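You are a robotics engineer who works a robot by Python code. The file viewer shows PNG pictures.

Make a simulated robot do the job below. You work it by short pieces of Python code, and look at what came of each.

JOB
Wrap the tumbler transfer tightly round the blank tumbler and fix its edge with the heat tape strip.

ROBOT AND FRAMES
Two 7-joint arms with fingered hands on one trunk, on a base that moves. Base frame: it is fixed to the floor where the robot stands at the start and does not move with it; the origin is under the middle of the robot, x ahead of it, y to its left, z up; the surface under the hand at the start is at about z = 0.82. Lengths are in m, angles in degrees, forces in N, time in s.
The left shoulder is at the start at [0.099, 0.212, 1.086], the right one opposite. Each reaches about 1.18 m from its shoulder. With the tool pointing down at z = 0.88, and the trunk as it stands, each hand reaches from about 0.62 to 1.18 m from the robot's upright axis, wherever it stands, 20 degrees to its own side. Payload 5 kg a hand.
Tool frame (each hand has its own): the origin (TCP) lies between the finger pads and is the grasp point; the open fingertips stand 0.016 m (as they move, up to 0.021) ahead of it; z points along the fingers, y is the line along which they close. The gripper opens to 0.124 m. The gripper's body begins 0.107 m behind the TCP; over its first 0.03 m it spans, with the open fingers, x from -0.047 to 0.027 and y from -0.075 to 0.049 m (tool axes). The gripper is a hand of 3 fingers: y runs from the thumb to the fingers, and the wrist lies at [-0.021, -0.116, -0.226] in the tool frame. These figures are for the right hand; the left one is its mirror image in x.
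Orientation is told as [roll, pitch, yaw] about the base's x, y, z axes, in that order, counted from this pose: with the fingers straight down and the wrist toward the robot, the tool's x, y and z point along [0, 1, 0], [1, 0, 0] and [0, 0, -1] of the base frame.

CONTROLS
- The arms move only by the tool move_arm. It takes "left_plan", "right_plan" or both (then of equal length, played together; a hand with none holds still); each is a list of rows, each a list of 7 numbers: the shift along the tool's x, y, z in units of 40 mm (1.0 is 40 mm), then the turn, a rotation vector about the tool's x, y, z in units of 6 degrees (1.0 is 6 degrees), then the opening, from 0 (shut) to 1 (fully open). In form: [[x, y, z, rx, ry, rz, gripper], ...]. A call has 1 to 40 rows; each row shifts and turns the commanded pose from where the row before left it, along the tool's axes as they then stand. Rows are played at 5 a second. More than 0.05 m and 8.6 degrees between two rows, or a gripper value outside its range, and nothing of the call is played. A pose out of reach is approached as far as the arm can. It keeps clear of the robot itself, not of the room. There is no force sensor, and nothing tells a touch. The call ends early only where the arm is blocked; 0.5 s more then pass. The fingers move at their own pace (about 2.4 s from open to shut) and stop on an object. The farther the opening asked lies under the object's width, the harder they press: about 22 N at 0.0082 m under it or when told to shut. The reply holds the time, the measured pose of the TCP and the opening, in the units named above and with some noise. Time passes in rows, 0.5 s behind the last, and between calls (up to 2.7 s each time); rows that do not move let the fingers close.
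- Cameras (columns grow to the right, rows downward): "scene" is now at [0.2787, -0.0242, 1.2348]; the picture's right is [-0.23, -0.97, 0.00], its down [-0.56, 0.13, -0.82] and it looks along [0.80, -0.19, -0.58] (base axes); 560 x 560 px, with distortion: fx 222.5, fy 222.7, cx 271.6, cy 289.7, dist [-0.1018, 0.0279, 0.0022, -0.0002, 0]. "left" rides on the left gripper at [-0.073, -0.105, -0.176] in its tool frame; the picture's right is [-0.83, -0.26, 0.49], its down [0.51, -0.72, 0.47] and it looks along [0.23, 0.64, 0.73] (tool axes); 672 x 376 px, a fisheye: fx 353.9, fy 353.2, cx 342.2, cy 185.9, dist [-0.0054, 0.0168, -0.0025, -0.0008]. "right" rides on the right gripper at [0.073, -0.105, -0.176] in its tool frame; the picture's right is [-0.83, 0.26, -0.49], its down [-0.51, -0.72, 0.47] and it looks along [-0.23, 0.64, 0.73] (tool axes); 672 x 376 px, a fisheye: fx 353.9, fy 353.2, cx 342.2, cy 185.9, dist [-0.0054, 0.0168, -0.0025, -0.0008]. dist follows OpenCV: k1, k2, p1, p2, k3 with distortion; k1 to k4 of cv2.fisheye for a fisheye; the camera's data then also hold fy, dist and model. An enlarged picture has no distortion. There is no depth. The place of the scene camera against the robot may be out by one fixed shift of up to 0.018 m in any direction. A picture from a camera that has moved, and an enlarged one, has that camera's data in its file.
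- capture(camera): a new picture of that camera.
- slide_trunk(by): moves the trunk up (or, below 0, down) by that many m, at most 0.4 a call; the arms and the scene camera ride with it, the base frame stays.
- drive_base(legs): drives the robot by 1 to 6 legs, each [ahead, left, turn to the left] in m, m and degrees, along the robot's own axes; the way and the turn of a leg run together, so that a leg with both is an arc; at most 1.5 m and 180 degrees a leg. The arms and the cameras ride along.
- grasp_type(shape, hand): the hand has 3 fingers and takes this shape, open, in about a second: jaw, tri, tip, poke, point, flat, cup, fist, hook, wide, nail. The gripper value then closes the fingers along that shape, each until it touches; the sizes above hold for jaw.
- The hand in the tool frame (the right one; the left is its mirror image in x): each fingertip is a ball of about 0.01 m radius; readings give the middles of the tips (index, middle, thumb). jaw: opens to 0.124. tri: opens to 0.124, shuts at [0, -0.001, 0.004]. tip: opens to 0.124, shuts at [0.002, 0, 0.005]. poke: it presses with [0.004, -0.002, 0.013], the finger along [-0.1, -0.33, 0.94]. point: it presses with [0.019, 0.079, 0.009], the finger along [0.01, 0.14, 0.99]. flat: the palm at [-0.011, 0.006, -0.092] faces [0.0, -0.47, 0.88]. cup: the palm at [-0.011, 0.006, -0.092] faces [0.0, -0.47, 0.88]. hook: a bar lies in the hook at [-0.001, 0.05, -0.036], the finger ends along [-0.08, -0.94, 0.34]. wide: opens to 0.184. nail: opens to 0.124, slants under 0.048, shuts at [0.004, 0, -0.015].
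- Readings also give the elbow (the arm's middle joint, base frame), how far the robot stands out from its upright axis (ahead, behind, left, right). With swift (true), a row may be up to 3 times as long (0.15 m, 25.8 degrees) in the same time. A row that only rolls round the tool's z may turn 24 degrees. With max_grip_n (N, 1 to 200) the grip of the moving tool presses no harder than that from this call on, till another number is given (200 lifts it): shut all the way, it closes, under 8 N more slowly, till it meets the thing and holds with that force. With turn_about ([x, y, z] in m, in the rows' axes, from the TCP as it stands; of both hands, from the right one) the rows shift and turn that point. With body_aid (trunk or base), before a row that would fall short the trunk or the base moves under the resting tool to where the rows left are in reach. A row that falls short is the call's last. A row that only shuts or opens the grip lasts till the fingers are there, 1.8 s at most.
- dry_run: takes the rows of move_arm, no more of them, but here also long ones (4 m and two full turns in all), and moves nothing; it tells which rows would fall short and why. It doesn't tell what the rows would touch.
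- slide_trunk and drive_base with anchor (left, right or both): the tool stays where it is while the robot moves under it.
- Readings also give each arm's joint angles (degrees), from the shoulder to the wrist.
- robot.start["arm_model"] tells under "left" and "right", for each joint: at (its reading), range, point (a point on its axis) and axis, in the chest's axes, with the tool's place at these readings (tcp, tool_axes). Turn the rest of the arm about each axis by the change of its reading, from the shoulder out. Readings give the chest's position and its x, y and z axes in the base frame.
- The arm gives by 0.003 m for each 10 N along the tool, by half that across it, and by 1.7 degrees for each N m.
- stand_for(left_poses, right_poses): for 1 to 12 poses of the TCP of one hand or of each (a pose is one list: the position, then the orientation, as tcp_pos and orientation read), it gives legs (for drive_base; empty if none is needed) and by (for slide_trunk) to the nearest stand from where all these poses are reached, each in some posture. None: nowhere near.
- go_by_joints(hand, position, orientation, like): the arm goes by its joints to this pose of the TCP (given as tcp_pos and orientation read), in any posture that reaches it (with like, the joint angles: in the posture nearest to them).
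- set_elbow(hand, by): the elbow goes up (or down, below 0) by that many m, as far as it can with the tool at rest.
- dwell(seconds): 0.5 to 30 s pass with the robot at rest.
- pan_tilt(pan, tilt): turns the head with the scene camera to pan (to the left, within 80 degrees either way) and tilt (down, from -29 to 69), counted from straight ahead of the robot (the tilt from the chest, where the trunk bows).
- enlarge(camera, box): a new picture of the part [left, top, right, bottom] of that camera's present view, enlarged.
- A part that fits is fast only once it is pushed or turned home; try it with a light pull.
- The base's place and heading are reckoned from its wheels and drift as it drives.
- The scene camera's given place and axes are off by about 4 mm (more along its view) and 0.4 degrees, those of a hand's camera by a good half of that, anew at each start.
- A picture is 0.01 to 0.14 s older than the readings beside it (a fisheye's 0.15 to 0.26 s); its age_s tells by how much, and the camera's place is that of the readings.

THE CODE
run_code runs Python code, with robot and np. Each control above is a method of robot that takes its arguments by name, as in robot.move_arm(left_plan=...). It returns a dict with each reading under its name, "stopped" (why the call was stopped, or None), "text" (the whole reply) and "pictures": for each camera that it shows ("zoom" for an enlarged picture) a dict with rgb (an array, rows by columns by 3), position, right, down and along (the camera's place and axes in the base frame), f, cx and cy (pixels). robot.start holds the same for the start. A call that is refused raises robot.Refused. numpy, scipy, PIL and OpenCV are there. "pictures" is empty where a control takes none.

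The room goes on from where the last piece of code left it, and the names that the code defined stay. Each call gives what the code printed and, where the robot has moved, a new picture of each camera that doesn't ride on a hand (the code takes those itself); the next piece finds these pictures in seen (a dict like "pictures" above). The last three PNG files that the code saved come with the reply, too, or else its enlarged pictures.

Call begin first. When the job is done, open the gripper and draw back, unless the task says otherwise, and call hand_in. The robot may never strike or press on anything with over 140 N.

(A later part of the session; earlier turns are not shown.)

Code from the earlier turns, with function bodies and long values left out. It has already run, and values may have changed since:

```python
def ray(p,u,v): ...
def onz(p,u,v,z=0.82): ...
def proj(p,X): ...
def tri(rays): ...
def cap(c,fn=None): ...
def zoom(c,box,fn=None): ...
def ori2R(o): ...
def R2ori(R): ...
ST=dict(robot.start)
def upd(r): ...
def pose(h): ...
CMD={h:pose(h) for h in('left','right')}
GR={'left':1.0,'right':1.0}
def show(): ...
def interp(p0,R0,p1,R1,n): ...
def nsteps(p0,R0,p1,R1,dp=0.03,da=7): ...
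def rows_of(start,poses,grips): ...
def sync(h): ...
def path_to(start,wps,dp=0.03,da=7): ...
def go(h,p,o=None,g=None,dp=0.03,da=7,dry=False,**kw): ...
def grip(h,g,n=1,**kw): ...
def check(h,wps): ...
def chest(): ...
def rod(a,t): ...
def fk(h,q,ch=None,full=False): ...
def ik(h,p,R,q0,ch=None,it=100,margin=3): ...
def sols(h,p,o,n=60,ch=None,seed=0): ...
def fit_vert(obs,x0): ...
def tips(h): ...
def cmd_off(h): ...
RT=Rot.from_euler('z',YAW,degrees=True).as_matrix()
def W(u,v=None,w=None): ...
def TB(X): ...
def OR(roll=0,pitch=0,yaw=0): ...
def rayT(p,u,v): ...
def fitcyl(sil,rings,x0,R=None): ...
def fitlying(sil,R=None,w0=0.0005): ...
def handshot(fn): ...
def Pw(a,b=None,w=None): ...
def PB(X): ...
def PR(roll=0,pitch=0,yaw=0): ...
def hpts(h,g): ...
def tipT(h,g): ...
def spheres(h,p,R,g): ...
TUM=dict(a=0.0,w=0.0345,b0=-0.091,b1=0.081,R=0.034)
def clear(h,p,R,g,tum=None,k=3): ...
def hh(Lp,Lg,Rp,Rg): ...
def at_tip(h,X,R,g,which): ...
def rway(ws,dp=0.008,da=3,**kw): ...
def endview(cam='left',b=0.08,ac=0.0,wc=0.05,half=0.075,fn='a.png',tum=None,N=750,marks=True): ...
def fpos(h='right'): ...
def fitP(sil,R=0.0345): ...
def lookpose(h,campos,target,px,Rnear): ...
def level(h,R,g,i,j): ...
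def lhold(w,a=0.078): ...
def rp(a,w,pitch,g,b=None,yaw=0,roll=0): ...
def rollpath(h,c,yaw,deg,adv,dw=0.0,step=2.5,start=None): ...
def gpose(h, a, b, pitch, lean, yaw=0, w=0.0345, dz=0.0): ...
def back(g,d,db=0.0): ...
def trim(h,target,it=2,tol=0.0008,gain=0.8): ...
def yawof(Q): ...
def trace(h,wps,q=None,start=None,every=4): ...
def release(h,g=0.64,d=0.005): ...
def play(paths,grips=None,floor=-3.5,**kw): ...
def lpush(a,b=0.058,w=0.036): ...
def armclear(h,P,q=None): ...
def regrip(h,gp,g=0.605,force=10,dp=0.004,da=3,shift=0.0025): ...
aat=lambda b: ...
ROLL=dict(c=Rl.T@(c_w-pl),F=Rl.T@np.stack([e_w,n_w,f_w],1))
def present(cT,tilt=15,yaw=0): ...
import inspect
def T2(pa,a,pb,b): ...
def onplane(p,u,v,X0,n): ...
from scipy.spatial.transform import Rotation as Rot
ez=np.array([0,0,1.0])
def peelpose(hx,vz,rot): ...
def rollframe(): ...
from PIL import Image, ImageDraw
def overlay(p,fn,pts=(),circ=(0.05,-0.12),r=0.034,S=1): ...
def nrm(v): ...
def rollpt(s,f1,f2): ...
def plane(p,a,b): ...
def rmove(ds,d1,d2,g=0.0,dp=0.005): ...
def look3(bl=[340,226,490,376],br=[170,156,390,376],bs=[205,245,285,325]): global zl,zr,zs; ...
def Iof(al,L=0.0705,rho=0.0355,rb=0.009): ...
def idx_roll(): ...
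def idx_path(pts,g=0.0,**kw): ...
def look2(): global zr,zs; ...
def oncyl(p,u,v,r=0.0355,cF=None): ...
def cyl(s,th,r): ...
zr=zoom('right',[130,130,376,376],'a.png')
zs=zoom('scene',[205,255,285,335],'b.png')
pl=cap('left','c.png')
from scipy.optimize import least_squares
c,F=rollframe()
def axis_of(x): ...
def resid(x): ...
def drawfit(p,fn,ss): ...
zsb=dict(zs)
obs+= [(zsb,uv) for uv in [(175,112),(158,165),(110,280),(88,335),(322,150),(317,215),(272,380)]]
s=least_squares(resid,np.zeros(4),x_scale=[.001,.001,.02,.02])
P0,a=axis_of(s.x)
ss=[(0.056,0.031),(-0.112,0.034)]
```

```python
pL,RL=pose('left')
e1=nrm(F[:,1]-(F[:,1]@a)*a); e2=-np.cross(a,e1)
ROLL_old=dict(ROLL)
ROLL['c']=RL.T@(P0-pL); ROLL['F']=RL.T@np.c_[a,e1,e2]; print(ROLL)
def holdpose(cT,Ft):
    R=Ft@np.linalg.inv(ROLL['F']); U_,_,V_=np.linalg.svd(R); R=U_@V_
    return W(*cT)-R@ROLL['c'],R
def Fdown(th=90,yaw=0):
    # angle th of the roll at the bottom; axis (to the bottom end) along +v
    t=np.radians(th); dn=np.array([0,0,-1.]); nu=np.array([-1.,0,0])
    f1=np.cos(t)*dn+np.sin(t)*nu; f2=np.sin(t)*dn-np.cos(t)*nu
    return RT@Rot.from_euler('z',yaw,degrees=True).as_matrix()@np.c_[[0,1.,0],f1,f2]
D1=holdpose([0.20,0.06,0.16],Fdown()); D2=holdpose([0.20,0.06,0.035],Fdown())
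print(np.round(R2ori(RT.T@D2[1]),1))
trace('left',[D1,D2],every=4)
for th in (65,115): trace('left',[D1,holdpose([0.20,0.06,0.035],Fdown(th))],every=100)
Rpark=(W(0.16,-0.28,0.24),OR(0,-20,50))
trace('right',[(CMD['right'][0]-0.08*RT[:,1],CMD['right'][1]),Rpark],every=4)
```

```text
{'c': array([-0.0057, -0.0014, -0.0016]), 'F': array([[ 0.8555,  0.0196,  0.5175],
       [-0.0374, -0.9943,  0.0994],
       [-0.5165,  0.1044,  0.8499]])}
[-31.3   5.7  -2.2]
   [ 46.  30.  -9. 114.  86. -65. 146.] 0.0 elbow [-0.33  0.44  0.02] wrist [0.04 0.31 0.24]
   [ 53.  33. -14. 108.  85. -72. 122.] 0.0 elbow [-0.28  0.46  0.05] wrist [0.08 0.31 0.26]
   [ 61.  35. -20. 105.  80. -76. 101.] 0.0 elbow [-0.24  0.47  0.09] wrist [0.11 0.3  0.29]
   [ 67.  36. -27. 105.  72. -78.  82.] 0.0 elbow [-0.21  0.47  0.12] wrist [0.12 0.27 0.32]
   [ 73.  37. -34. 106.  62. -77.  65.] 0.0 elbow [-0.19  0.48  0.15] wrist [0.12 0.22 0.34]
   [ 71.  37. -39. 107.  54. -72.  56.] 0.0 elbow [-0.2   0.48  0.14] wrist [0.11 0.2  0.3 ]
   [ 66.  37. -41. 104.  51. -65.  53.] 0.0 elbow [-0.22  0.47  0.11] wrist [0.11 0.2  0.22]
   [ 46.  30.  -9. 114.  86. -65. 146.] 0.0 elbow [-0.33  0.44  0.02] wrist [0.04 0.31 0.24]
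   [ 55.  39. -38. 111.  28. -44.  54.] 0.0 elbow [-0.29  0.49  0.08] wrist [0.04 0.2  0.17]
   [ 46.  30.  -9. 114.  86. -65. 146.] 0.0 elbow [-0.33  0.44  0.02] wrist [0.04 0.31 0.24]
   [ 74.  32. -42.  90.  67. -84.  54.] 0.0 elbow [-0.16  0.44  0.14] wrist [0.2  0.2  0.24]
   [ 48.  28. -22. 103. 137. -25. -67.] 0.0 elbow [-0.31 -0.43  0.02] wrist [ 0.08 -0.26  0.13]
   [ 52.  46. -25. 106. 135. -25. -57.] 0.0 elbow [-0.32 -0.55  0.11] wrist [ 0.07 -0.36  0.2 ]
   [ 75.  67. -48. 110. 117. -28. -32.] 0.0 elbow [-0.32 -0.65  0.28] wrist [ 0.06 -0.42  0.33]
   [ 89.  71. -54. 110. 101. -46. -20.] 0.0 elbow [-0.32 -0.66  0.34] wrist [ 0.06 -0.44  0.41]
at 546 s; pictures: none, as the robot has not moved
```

```python
play({'right':path_to(CMD['right'],[(CMD['right'][0]-0.08*RT[:,1],CMD['right'][1]),(W(0.16,-0.26,0.22),OR(0,-30,60))],0.03,6)},{'right':0.3})
D3=holdpose([0.20,0.06,0.046],Fdown())
play({'left':path_to(CMD['left'],[D1,D3],0.018,5)},{'left':0.0})
c,F=rollframe(); print(TB(c),np.round(RT.T@F,3)); print(TB(tips('left')) if True else '')
zs=zoom('scene',[200,290,320,410],'a.png'); pr=cap('right','b.png'); pl=cap('left','c.png')
```

```text
right at [ 0.6668 -0.5967  1.0382] [ -0.4 -29.9  49.9] err mm [-0.7  1.6 -1.8] deg [-0.3 -0.2 -0.6] gap 0.0368 elbow [0.1333, -0.8997, 1.0926] q [72.1, 66.1, -39.2, 106.8, 114.1, -44.4, -41.6]
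  left at [ 0.7602 -0.2848  0.8602] [-31.5   5.7 -11.8] err mm [-2.5  1.1 -1.4] deg [-0.2  0.   0.1] gap 0.0615 elbow [0.4146, 0.1877, 0.9312] q [65.4, 37.0, -39.5, 104.9, 50.9, -66.5, 53.2]
[0.1974 0.0606 0.0446] [[-0.001 -1.     0.   ]
 [ 1.    -0.001 -0.003]
 [-0.003 -0.    -1.   ]]
[[0.2399 0.0544 0.0363]
 [0.2354 0.0745 0.0239]
 [0.1543 0.0634 0.0421]]
at 557 s; pictures: scene, a.png, b.png, c.png
```

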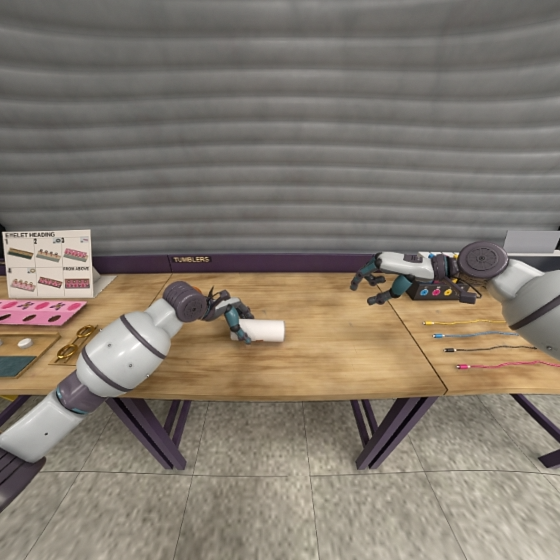

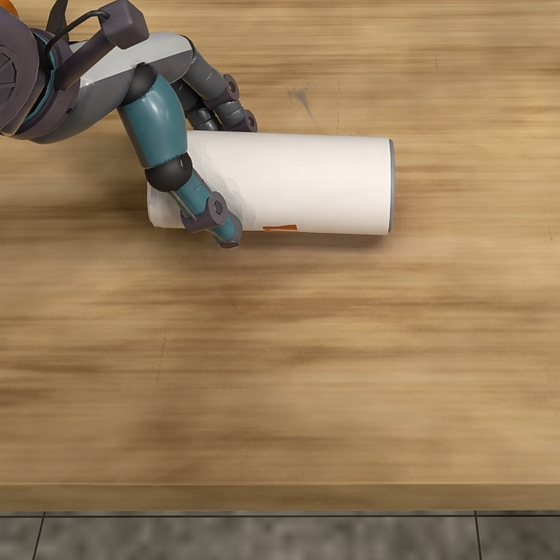

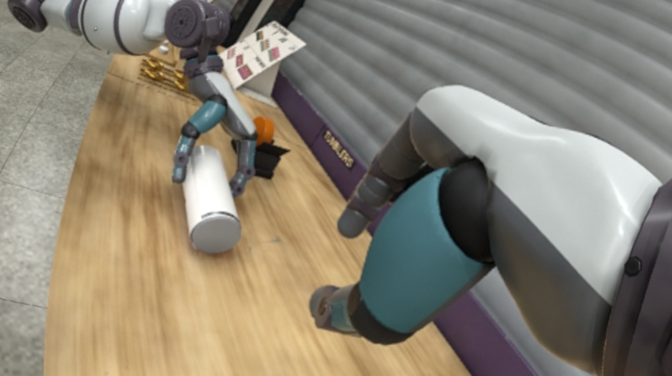

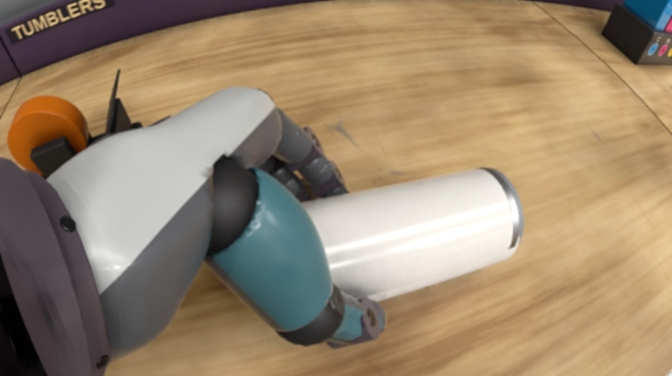

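```python
offL=pose('left')[0]-CMD['left'][0]; print(offL)
def hp(cT,th=90):
    p,R=holdpose(cT,Fdown(th)); return (p-offL,R)
play({'left':[hp([0.198,0.06,w]) for w in (0.042,0.039,0.037,0.0355)]},{'left':0.0})
c,F=rollframe(); print(TB(c),np.round(TB(tips('left')),4), ST['left_finger_gap'])
zs=zoom('scene',[220,300,300,380],'a.png'); zr=zoom('right',[150,130,280,260],'b.png')
```

```text
[-0.0025  0.0011 -0.0014]
  left at [ 0.7609 -0.2856  0.8516] [-31.6   5.8 -11.8] err mm [-2.3  1.  -0.8] deg [-0.2  0.1  0.1] gap 0.0615 elbow [0.4112, 0.1876, 0.9263] q [64.9, 36.7, -39.7, 104.1, 50.5, -65.6, 52.7]
[0.1982 0.06   0.0361] [[0.2407 0.0537 0.0277]
 [0.2361 0.0738 0.0152]
 [0.1551 0.0627 0.0336]] 0.0615
at 558 s; pictures: scene, a.png, b.png
```

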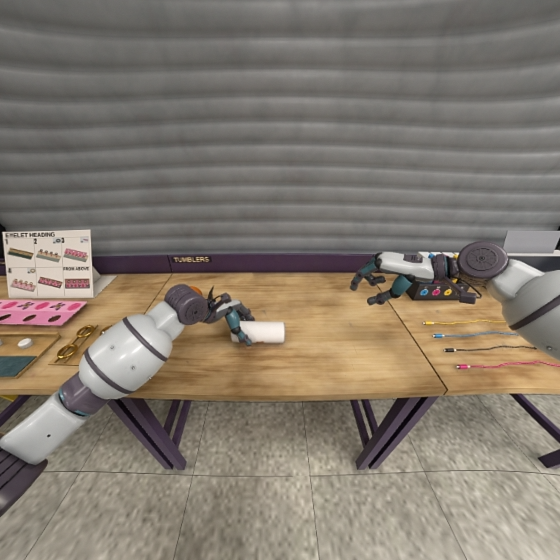

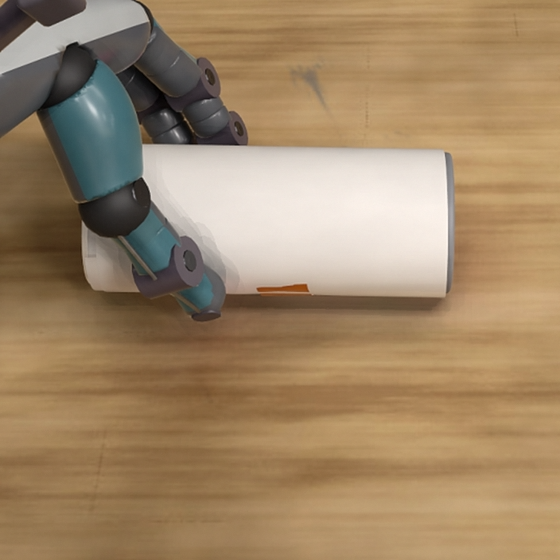

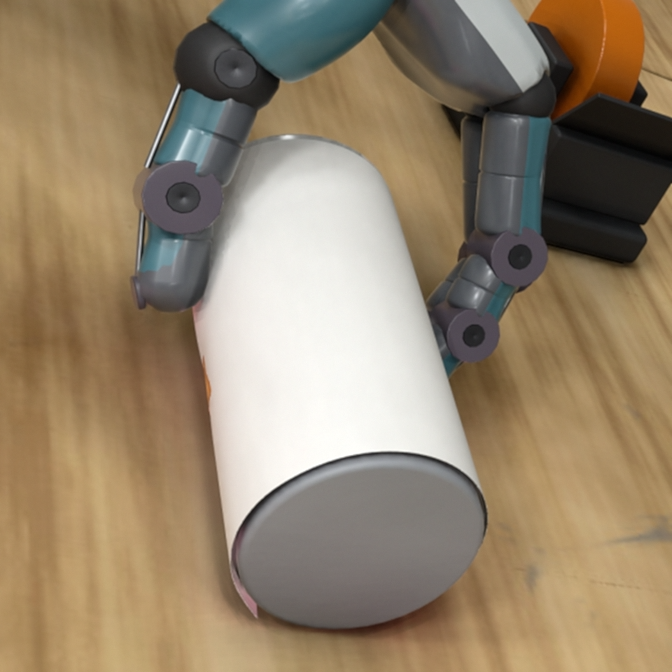

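```python
play({'left':[hp([0.198,0.06,w]) for w in (0.0342,0.0332,0.0332,0.0332,0.0332)]},{'left':0.0})
c,F=rollframe(); print(TB(c),np.round(TB(tips('left')),4), ST['left_finger_gap'])
play({'left':[hp([0.198,0.06,w]) for w in (0.0345,0.035)]},{'left':0.0})
grip('left',0.56,n=3); grip('left',0.72,n=2)
print(np.round(TB(tips('left')),4))
zs=zoom('scene',[220,300,300,380],'a.png'); zr=zoom('right',[150,130,280,260],'b.png')
```

```text
left at [ 0.7609 -0.2865  0.8502] [-31.6   5.8 -11.9] err mm [-2.3  0.1  0.1] deg [-0.2  0.1 -0. ] gap 0.0614 elbow [0.4116, 0.1884, 0.9306] q [65.2, 37.0, -40.2, 104.1, 50.7, -65.1, 53.0]
[0.1984 0.0591 0.0347] [[0.2408 0.0528 0.0263]
 [0.2363 0.0728 0.0138]
 [0.1553 0.0619 0.0322]] 0.0614
  left at [ 0.7619 -0.2857  0.8504] [-31.6   5.8 -11.9] err mm [-1.3  0.9 -1.5] deg [-0.2  0.1 -0. ] gap 0.0614 elbow [0.4102, 0.1902, 0.9296] q [65.3, 37.0, -40.2, 103.9, 50.8, -65.2, 52.9]
  left at [ 0.7619 -0.2857  0.8505] [-31.6   5.8 -11.8] err mm [-1.3  0.9 -1.4] deg [-0.2  0.1  0.1] gap 0.0696 elbow [0.4102, 0.1902, 0.9296] q [65.3, 37.0, -40.2, 104.0, 50.7, -65.2, 52.9]
  left at [ 0.7619 -0.2857  0.8505] [-31.6   5.8 -11.8] err mm [-1.3  0.9 -1.4] deg [-0.2  0.1  0.1] gap 0.0886 elbow [0.4102, 0.1902, 0.9296] q [65.3, 37.0, -40.2, 104.0, 50.7, -65.2, 52.9]
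[[0.2536 0.0523 0.0257]
 [0.2536 0.0738 0.0125]
 [0.1453 0.0646 0.0322]]
at 562 s; pictures: scene, a.png, b.png
```

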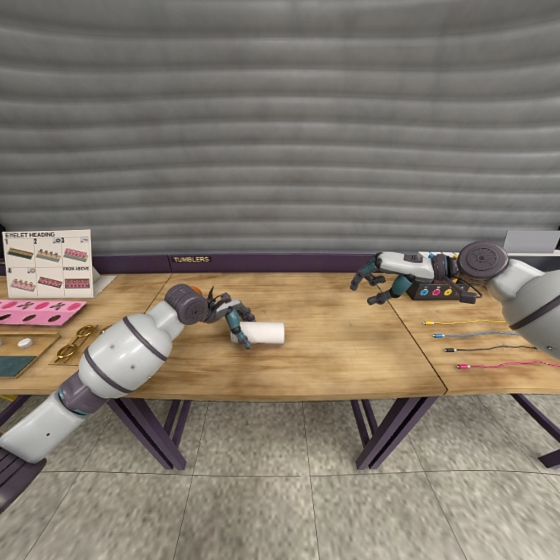

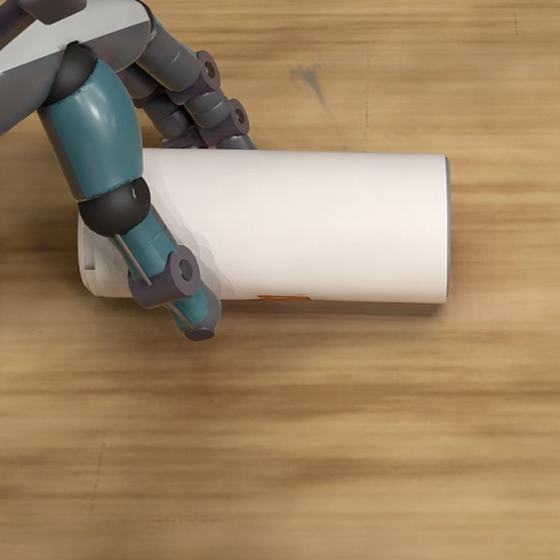

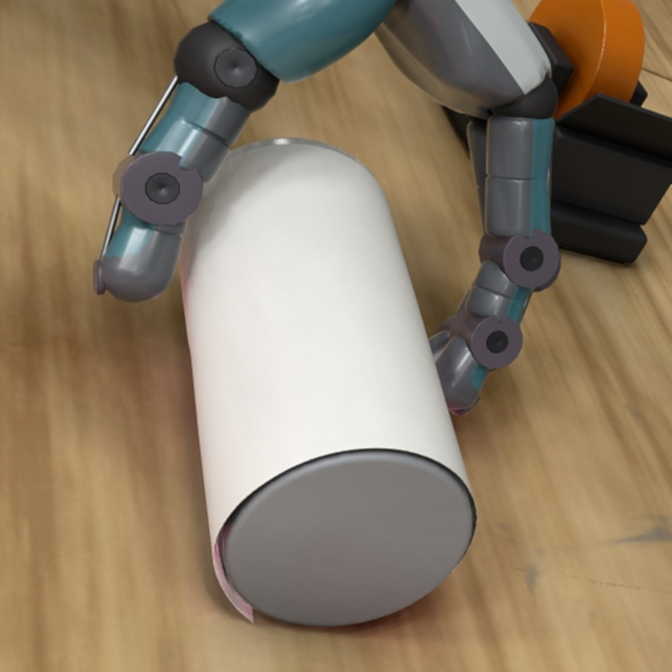

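```python
p,R=CMD['left']
play({'left':path_to(CMD['left'],[(p+np.array([0,0,0.01])-0.002*RT[:,0],R),(p+np.array([0,0,0.09])+0.03*RT[:,1]-0.002*RT[:,0],R)],0.012,5)},{'left':0.75})
zs0=zoom('scene',[220,300,300,380],'a.png')
upd(robot.dwell(seconds=3))
zs=zoom('scene',[220,300,300,380],'b.png'); zr=zoom('right',[150,130,280,260],'c.png')
print(np.abs(zs0['rgb'].astype(int)-zs['rgb']).mean())
```

```text
left at [ 0.7641 -0.257   0.9411] [-31.6   5.8 -11.8] err mm [-2.2 -0.3 -0.8] deg [-0.2  0.1  0.1] gap 0.0931 elbow [0.4291, 0.2085, 0.9652] q [70.0, 39.9, -36.4, 107.7, 56.7, -72.3, 53.8]
1.0468813775510204
at 567 s; pictures: scene, a.png, b.png, c.png
```

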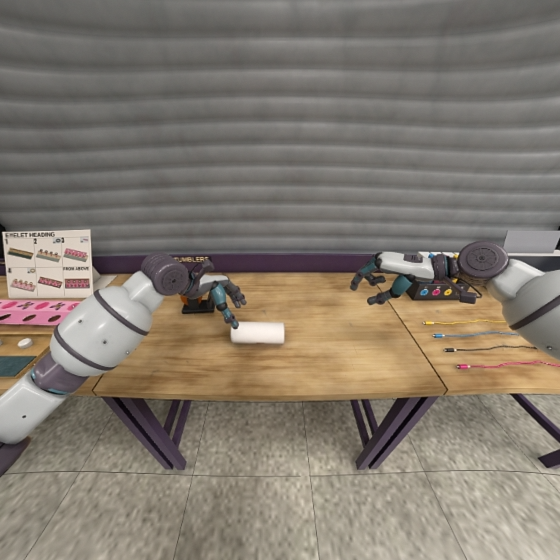

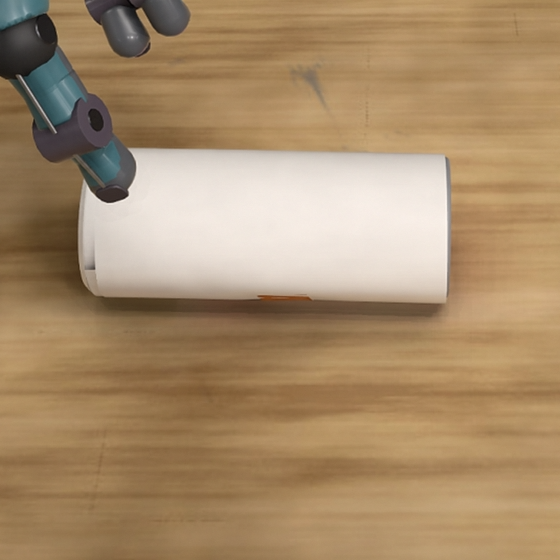

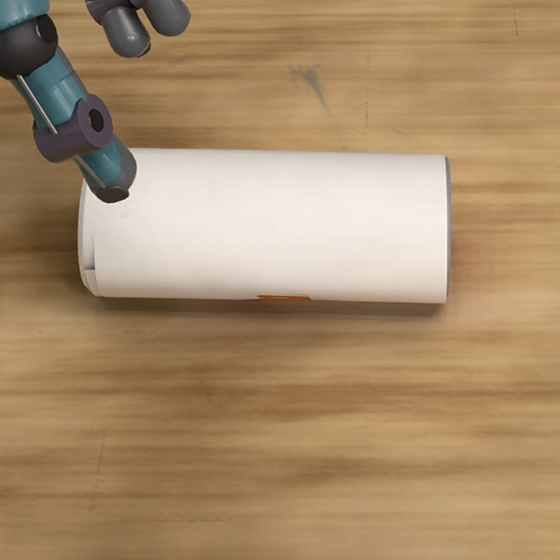

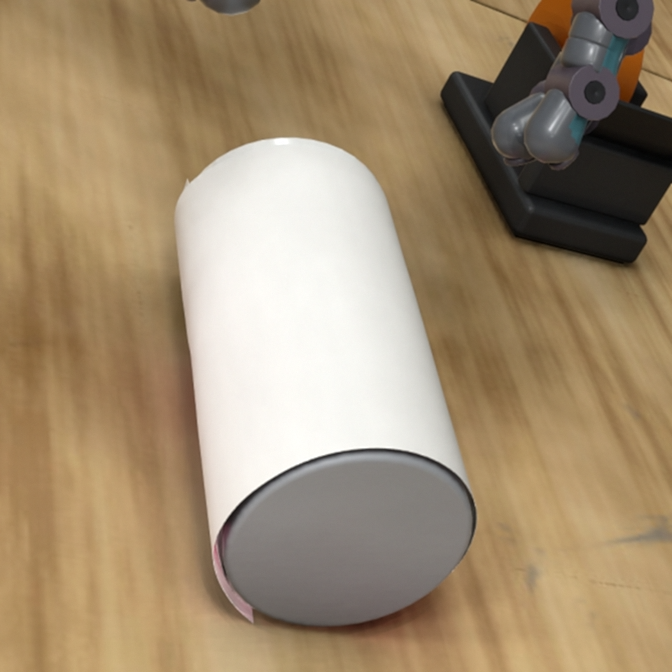

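```python
def handpts(h,p,R):
    m=1 if h=='right' else -1
    P=[(0,0.075,0.005),(-0.016,0.075,0.005),(0,-0.075,0.003),(0,0.09,-0.05),(0,-0.085,-0.05),(0,0,-0.1),(-0.021,-0.116,-0.226),(0.073,-0.105,-0.176),(-0.03,-0.06,-0.16)]
    return TB(np.array([p+R@np.array([m*x,y,z]) for x,y,z in P]))
for camp,px in [((0.19,0.36,0.15),(540,200)),((0.19,0.36,0.15),(560,280)),((0.19,0.40,0.18),(560,280))]:
    for Rn in [OR(-50,0,0),OR(0,-50,-70),OR(-60,-20,-20)]:
        p,R=lookpose('left',W(*camp),W(0.195,0.115,0.035),px,Rn)
        hp_=handpts('left',p,R); print(camp,px,np.round(TB(p),3),np.round(R2ori(RT.T@R)),'minw',hp_[:,2].min().round(3),'maxu',hp_[:,0].max().round(3))
```

```text
(0.19, 0.36, 0.15) (540, 200) [ 0.232  0.246 -0.029] [-52.   9. -19.] minw -0.056 maxu 0.333
(0.19, 0.36, 0.15) (540, 200) [0.313 0.193 0.087] [  0. -41. -75.] minw 0.035 maxu 0.343
(0.19, 0.36, 0.15) (540, 200) [ 0.272  0.237 -0.008] [-44. -10. -29.] minw -0.023 maxu 0.361
(0.19, 0.36, 0.15) (560, 280) [ 0.267  0.245 -0.016] [-55.   3.  -8.] minw -0.037 maxu 0.364
(0.19, 0.36, 0.15) (560, 280) [0.308 0.18  0.123] [ -7. -53. -71.] minw 0.061 maxu 0.339
(0.19, 0.36, 0.15) (560, 280) [0.303 0.229 0.02 ] [-50. -18. -20.] minw -0.005 maxu 0.387
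(0.19, 0.4, 0.18) (560, 280) [0.267 0.29  0.01 ] [-54.   4.  -8.] minw -0.011 maxu 0.363
(0.19, 0.4, 0.18) (560, 280) [0.307 0.221 0.147] [ -6. -51. -72.] minw 0.086 maxu 0.338
(0.19, 0.4, 0.18) (560, 280) [0.302 0.272 0.046] [-48. -17. -21.] minw 0.022 maxu 0.386
at 567 s; pictures: none, as the robot has not moved
```

```python
pl=cap('left','a.png'); zl=zoom('left',[300,60,600,360],'b.png')
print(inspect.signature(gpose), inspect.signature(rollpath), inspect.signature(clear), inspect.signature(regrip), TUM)
```

```text
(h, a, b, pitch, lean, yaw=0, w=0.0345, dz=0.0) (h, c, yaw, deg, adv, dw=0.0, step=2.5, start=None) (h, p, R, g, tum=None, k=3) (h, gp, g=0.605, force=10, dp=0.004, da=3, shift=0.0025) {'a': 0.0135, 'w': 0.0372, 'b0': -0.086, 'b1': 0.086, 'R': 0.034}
at 567 s; pictures: a.png, b.png
```

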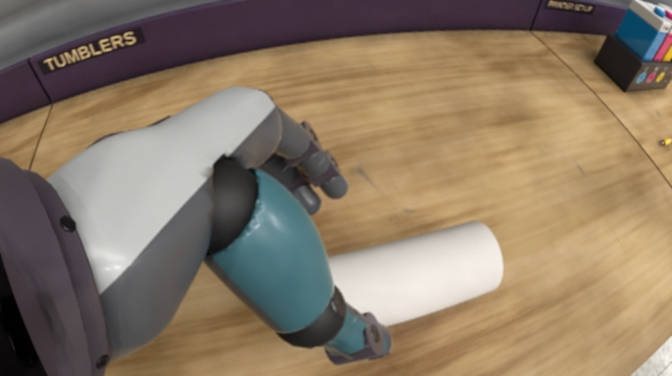

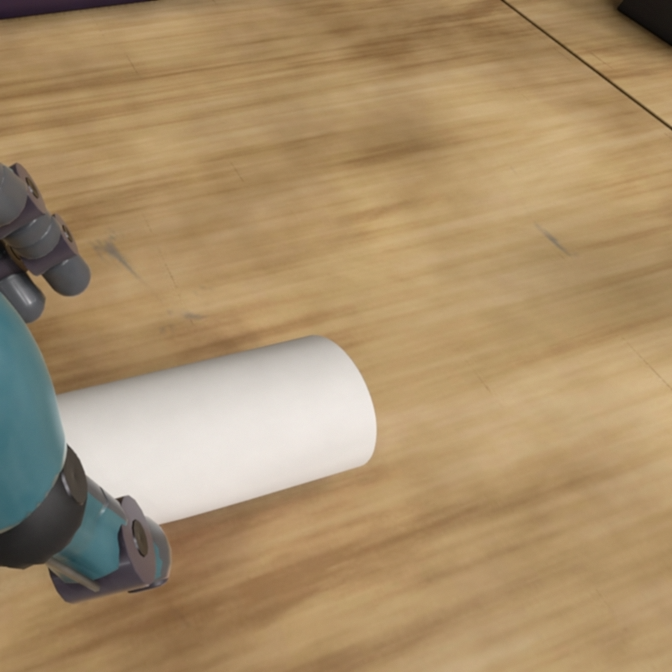

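```python
def fitlying(obs,x0=(0.195,0.0),fitr=True):
    def res(x):
        r=x[2] if fitr else 0.0352
        P0=W(x[0],0.03,0.0352); a=RT@nrm(np.array([x[1],1,0])); out=[]
        for p,uv in obs:
            o,d=ray(p,*uv); n=nrm(np.cross(d,a)); out.append(abs((o-P0)@n)-r)
        return np.array(out)*1000
    s=least_squares(res,[x0[0],x0[1],0.035],x_scale=[.001,.02,.001]); print(np.round(s.x,4),np.round(s.fun,1)); return s.x
obs=[(zl,uv) for uv in [(60,394),(200,361),(310,337),(165,523),(260,496),(360,466)]]+[(zr,uv) for uv in [(177,230),(191,380),(210,520),(388,205),(430,350),(472,495)]]
x=fitlying(obs)
LY=dict(u=x[0],k=x[1])
def axpt(v): return W(LY['u']+LY['k']*(v-0.03),v,0.0352)
aT=RT@nrm(np.array([LY['k'],1,0]))
Fl=np.c_[aT,-RT@nrm(np.array([1,-LY['k'],0])),-ez]
for n,p,uv in [('tape L',zsb,None)]: pass
zsb=dict(zs); zsb['position']=np.array(zs['position'])-RT@np.array([0.003,0.0025,0.002])
for n,uv in [('tape L',(258,297)),('tape R',(310,297)),('paper R',(446,230)),('paper L outer',(96,230)),('paper L inner',(85,230)),('inner end',(90,269))]:
    print(n,oncyl(zsb,*uv,r=0.0352,cF=(axpt(0.0),Fl)))
print(oncyl(zl,376,420,r=0.0352,cF=(axpt(0.0),Fl)),oncyl(zr,370,449,r=0.0352,cF=(axpt(0.0),Fl)),oncyl(zr,280,145,r=0.0352,cF=(axpt(0.0),Fl)))
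```

```text
[0.1986 0.0331 0.0346] [ 0.7  0.6 -0.4 -0.4 -0.3 -0.8  0.3  1.1  0.2 -0.3 -0.3 -0.3]
tape L None
tape R None
paper R (np.float64(-0.0495), -39.4)
paper L outer (np.float64(0.1102), -33.2)
paper L inner (np.float64(0.1152), -33.0)
inner end (np.float64(0.1139), 0.5)
(np.float64(-0.0477), -50.6) (np.float64(-0.052), -72.8) (np.float64(0.1052), -62.3)
at 567 s; pictures: none, as the robot has not moved
```

```python
def lyR(phi,lean=0):
    a=RT@nrm(np.array([LY['k'],1,0])); y=RT@nrm(np.array([1,-LY['k'],0])); R0=np.c_[a,y,-ez]
    return Rot.from_rotvec(np.radians(phi)*a).as_matrix()@R0@Rot.from_euler('y',lean,degrees=True).as_matrix()
def lyP(phi,v,lean=0,du=0,dz=0.002,up=0.0):
    R=lyR(phi,lean); y=RT@nrm(np.array([1,-LY['k'],0]))
    return (axpt(v)+du*y+up*ez-R@np.array([0,-0.001,dz]),R)
print(np.round(RT.T@lyR(0,30),2))
VT=0.024
Lview=(W(0.17,0.20,0.20),OR(-35,10,-15))
trace('left',[Lview],every=100)
trace('right',[lyP(0,VT,up=0.12),lyP(-22,VT),lyP(22,VT,du=0.027)],every=100)
for ph in (-22,0,22): print(hh(Lview,0.75,lyP(ph,VT),0.7),hh(Lview,0.75,lyP(ph,VT,up=0.12),0.7))
print(np.round(handpts('left',*Lview),3))
```

```text
[[ 0.03  1.    0.02]
 [ 0.87 -0.03  0.5 ]
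 [ 0.5   0.   -0.87]]
   [ 71.  42. -35. 107.  62. -73.  50.] 0.0 elbow [-0.21  0.51  0.16] wrist [0.11 0.26 0.33]
   [ 74.  48. -29. 102.  82. -80.  35.] 0.0 elbow [-0.23  0.55  0.2 ] wrist [0.13 0.36 0.39]
   [ 77.  66. -45. 110. 102. -41. -26.] 0.0001 elbow [-0.31 -0.64  0.28] wrist [ 0.06 -0.41  0.36]
   [ 92.  19. -66.  84.  51. -93.  57.] 0.0 elbow [-0.06 -0.34  0.22] wrist [0.2  0.   0.29]
('ttip', 'cam', 102) ('t2', 'cam', 117)
('ttip', 'cam', 71) ('cam', 'cam', 111)
('itip', 'cam', 67) ('cam', 'cam', 114)
[[0.24  0.178 0.183]
 [0.242 0.191 0.174]
 [0.098 0.218 0.211]
 [0.27  0.203 0.225]
 [0.103 0.248 0.255]
 [0.199 0.252 0.281]
 [0.127 0.364 0.391]
 [0.112 0.258 0.401]
 [0.162 0.323 0.323]]
at 567 s; pictures: none, as the robot has not moved
```

```python
upd(robot.grasp_type(shape='jaw',hand='right')); GR['right']=1.0
go('left',*Lview,g=0.75,dp=0.025,da=5)
go('right',*lyP(-22,VT,up=0.09),g=0.68,dp=0.025,da=5)
offR=pose('right')[0]-CMD['right'][0]; print(offR, ST['right_fingertips'])
pl=cap('left','a.png'); pr=cap('right','b.png')
```

```text
left at [ 0.7548 -0.1469  1.019 ] [-34.9   9.8 -24.3] err mm [-0.1 -0.3 -1. ] deg [ 0.  -0.2  0.4] gap 0.0931 elbow [0.4221, 0.2669, 1.0174] q [73.5, 48.4, -29.1, 102.6, 81.9, -79.3, 35.4]
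  right at [ 0.7555 -0.3245  0.9471] [  0.2 -22.3 -11.8] err mm [ 2.1  0.4 -0.3] deg [ 0.1 -0.3 -0.1] gap 0.0867 elbow [0.3577, -0.6552, 0.9375] q [75.8, 21.8, -57.2, 114.7, 0.9, -91.8, 60.8]
[ 0.0021  0.0004 -0.0003] [[0.0079, 0.052, 0.0044], [-0.0144, 0.051, 0.0048], [0.0003, -0.0525, 0.0036]]
at 573 s; pictures: scene, a.png, b.png
```

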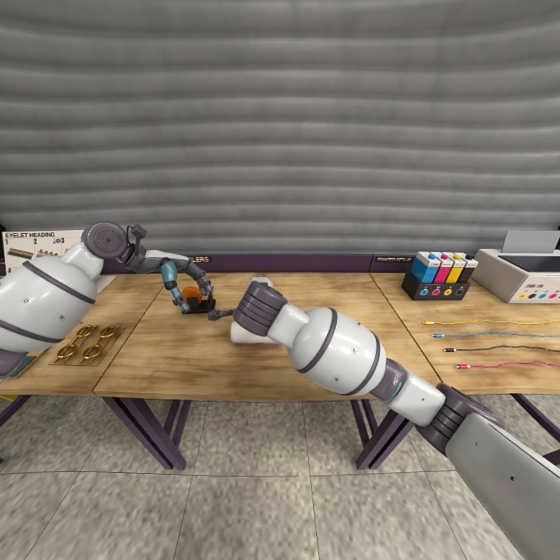

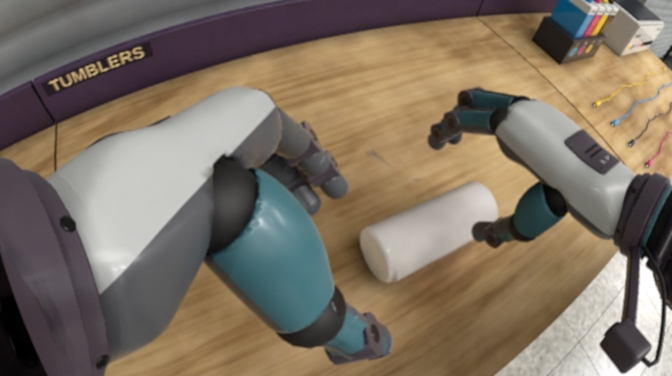

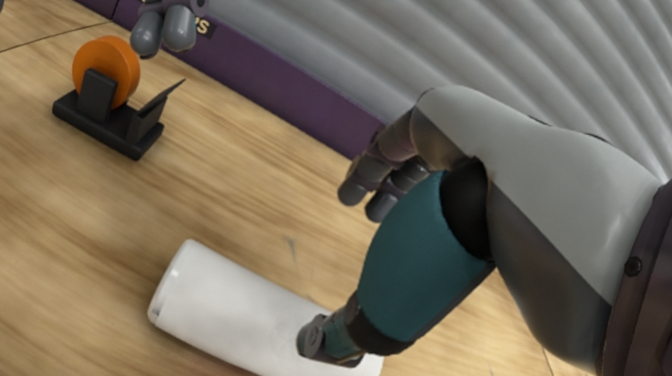

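```python
zoom('left',[345,205,435,295],'a.png')
def o(P): return (P[0]-offR,P[1])
G=lyP(-21,VT)
wps=path_to(CMD['right'],[o((G[0]-0.065*G[1][:,2],G[1])),o(G)],0.01,4)
play({'right':wps},{'right':0.68})
print(np.round(TB(tips('right')),4), np.round(pose('right')[0]-G[0],4))
zl=zoom('left',[340,150,520,330],'b.png'); pr=cap('right','c.png')
```

```text
right at [ 0.7552 -0.3254  0.855 ] [ -0.1 -21.1 -11.9] err mm [ 3.9 -0.1 -2.8] deg [-0.1 -0.1 -0.3] gap 0.0826 elbow [0.3223, -0.6596, 0.9066] q [70.2, 23.0, -60.1, 110.4, -3.6, -84.4, 64.1]
[[0.2508 0.0298 0.0496]
 [0.2491 0.0075 0.0489]
 [0.1524 0.0256 0.0122]] [ 0.0018 -0.0005 -0.0024]
at 576 s; pictures: scene, a.png, b.png, c.png
```

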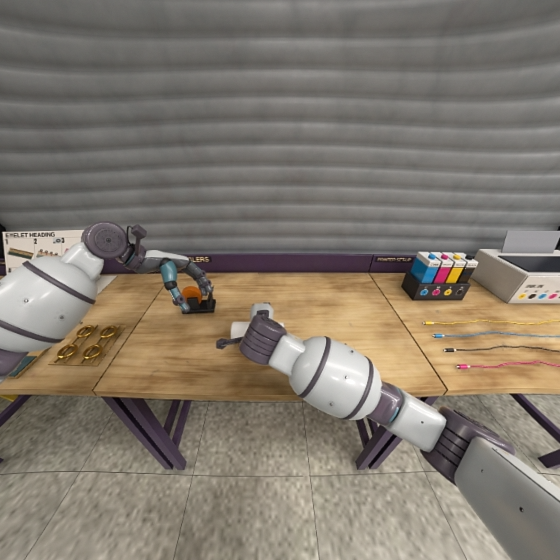

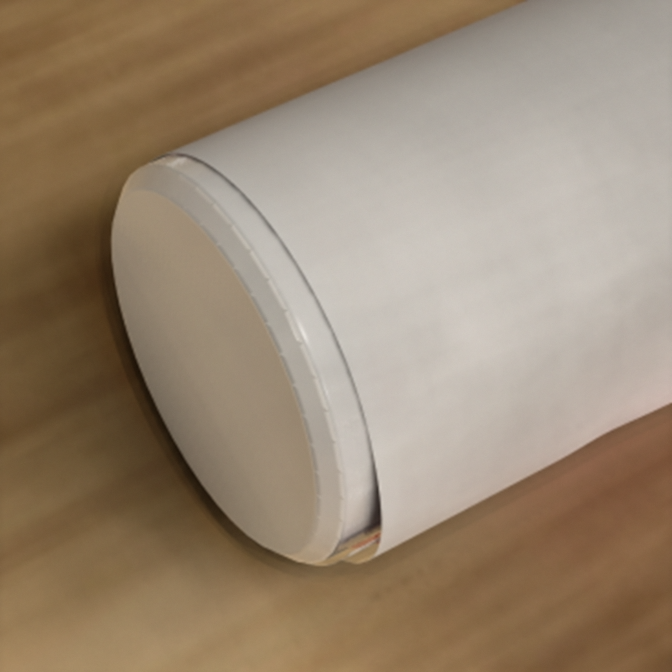

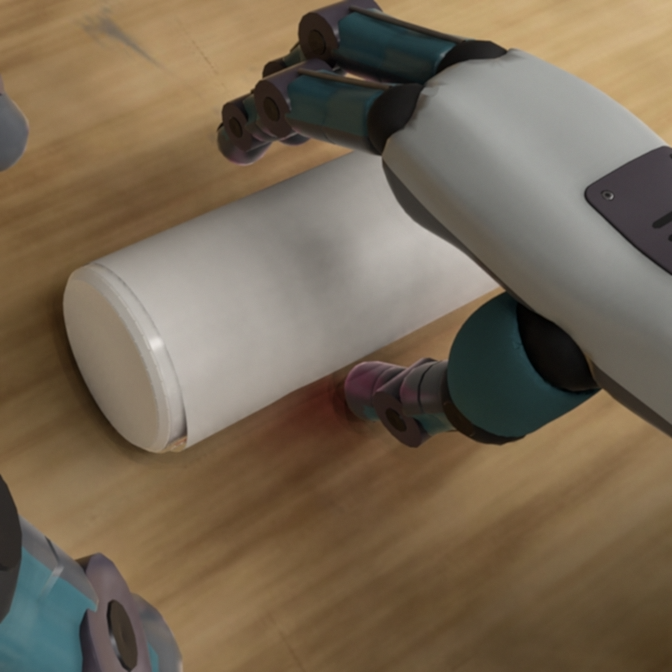

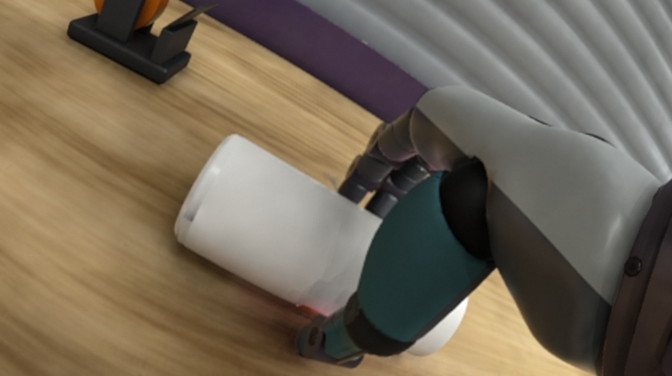

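```python
def settle(G,g,it=2,tol=0.0008):
    global offR
    for i in range(it):
        e=G[0]-pose('right')[0]
        if np.linalg.norm(e)<tol: break
        play({'right':[(CMD['right'][0]+0.8*e,G[1])]},{'right':g},quiet=True)
    offR=pose('right')[0]-CMD['right'][0]
    print('err',np.round((pose('right')[0]-G[0])*1000,1))
settle(G,0.68)
grip('right',0.0,n=3,max_grip_n=15); print(np.round(TB(tips('right')),4))
wps=[o(lyP(ph,VT,du=0.0352*np.radians(ph+21),up=-0.0003)) for ph in np.linspace(-21,21,13)[1:]]
play({'right':wps},{'right':0.0}); print(np.round(TB(tips('right')),4))
LY['u']+=0.0352*np.radians(42)
print(np.round((pose('right')[0]-lyP(21,VT)[0])*1000,1))
zl=zoom('left',[340,130,520,310],'b.png'); zr=zoom('right',[170,130,416,376],'c.png')
```

```text
err [-1.   1.1 -0.5]
  right at [ 0.7537 -0.3253  0.8577] [ -0.1 -21.2 -11.9] err mm [ 3.  -1.4 -1.9] deg [-0.1 -0.2 -0.3] gap 0.0664 elbow [0.3236, -0.6616, 0.908] q [70.8, 23.3, -60.7, 110.8, -3.4, -84.7, 64.7]
[[0.2355 0.0298 0.0458]
 [0.2347 0.0068 0.0467]
 [0.1528 0.0247 0.0152]]
  right at [ 0.7836 -0.3303  0.8568] [ -0.2  20.7 -11.7] err mm [ 5.2  0.2 -2.3] deg [-0.2 -0.3 -0. ] gap 0.0642 elbow [0.4137, -0.5942, 0.9673] q [81.6, 12.7, -48.8, 84.3, 35.1, -101.4, 47.9]
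[[0.2613 0.0309 0.0194]
 [0.2618 0.0072 0.0192]
 [0.181  0.0257 0.0509]]
[ 3.4 -0.8  0.1]
at 584 s; pictures: scene, b.png, c.png
```

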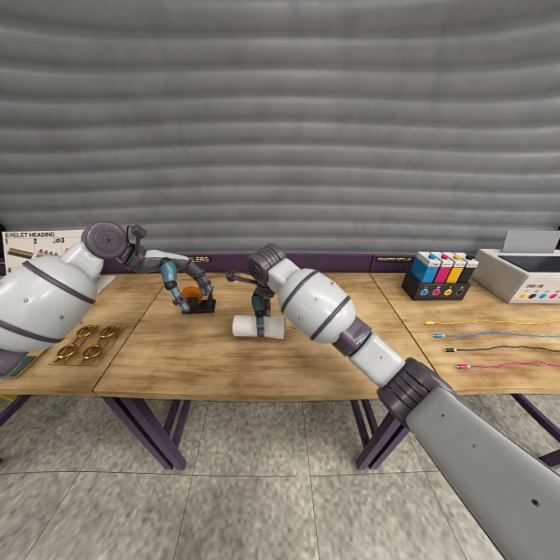

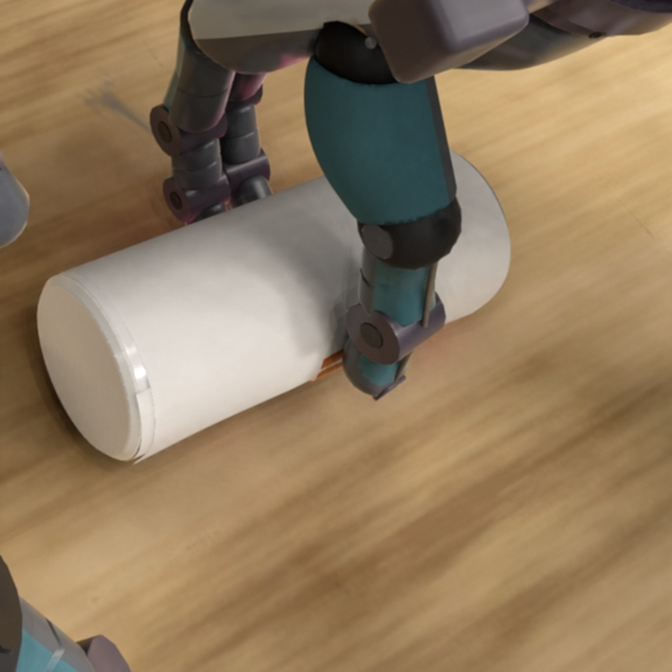

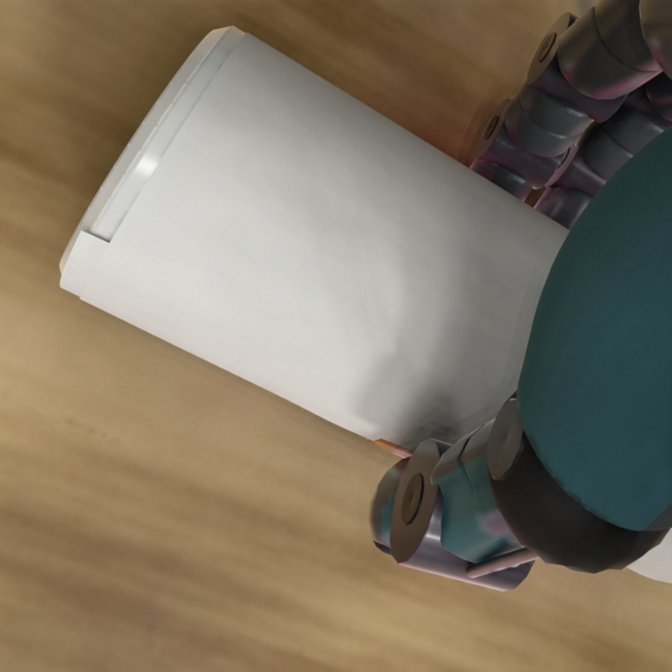

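```python
PH=[21]
def tipcentre():
    t=tips('right'); f=(t[0]+t[1])/2; return TB((f+t[2])/2)
def openr():
    grip('right',0.58,n=2,quiet=True); grip('right',0.67,n=1,quiet=True)
def turn_to(phi,v=None,lean=0):
    v=VT if v is None else v
    n=max(2,int(abs(phi-PH[0])/4)+1)
    play({'right':[o(lyP(ph,v,lean)) for ph in np.linspace(PH[0],phi,n+1)[1:]]},{'right':0.67},quiet=True); PH[0]=phi
    settle(lyP(phi,v,lean),0.67,it=1,tol=0.0013)
def squeeze(phi,v=None):
    openr(); turn_to(phi,v); grip('right',0.0,n=4,max_grip_n=15,quiet=True); print(phi,'centre',np.round(tipcentre(),4),ST['right_finger_gap'])
LY['u']=0.2245
squeeze(7)
zoom('scene',[225,300,295,370],'a.png')
squeeze(-7)
zl=zoom('left',[340,130,520,310],'b.png'); zr=zoom('right',[170,130,416,376],'c.png')
```

```text
err [-0.7  1.6  0.2]
7 centre [0.2181 0.0245 0.0333] 0.0666
err [ 0.5 -1.3 -1.6]
-7 centre [0.2219 0.0209 0.0309] 0.0647
at 599 s; pictures: scene, a.png, b.png, c.png
```

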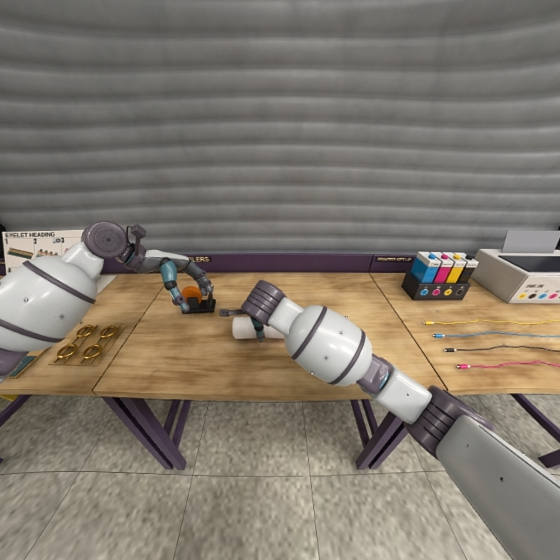

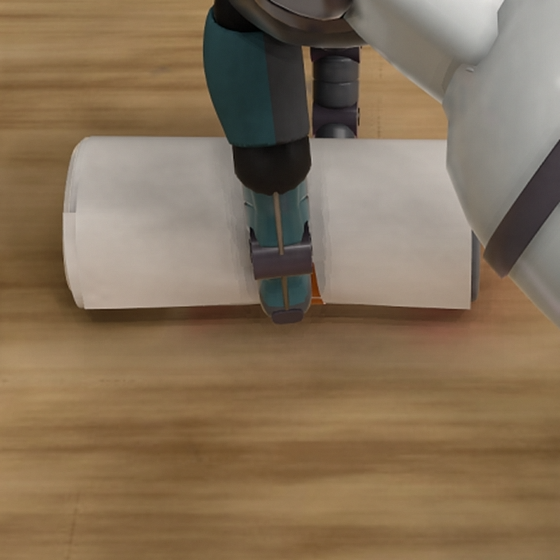

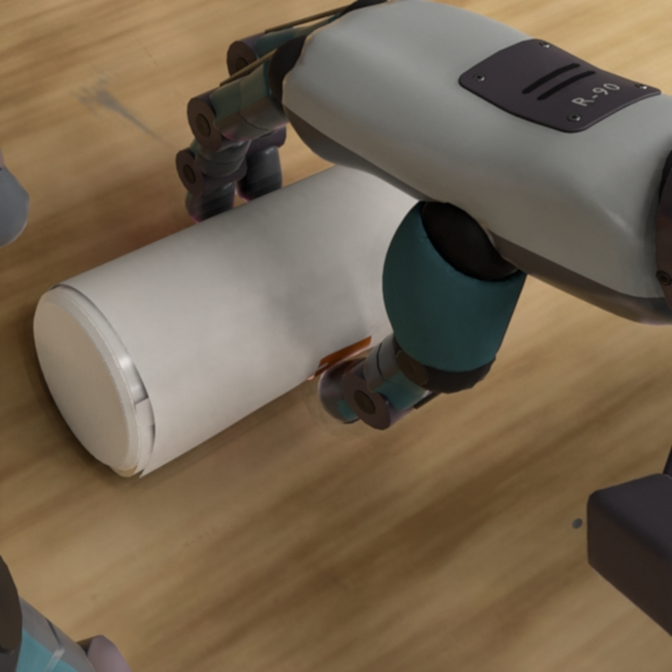

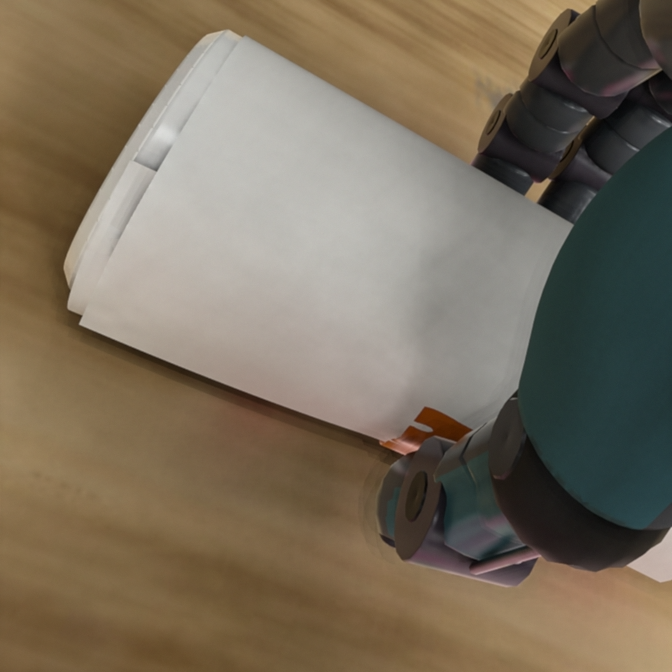

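```python
def roll_on(ph1):
    ph0=PH[0]; n=int(abs(ph1-ph0)/3.5)+1
    play({'right':[o(lyP(ph,VT,du=0.0352*np.radians(ph-ph0),up=-0.0003)) for ph in np.linspace(ph0,ph1,n+1)[1:]]},{'right':0.0},quiet=True)
    LY['u']+=0.0352*np.radians(ph1-ph0); PH[0]=ph1; print('rolled',np.round(tipcentre(),4),LY)
VT=0.023
squeeze(-20)
roll_on(21)
squeeze(7)
zoom('scene',[225,295,295,365],'a.png')
squeeze(-7)
zl=zoom('left',[330,120,510,300],'b.png'); zr=zoom('right',[170,130,416,376],'c.png')
```

```text
err [-0.9 -1.  -1.9]
-20 centre [0.2224 0.0206 0.03  ] 0.0662
rolled [0.2476 0.0214 0.0327] {'u': np.float64(0.24968859176478217), 'k': np.float64(0.03309432147177779)}
err [1.9 0.3 0.5]
7 centre [0.2406 0.0223 0.034 ] 0.0617
err [-0.8 -0.2  0.2]
-7 centre [0.2461 0.0203 0.033 ] 0.0651
at 619 s; pictures: scene, a.png, b.png, c.png
```

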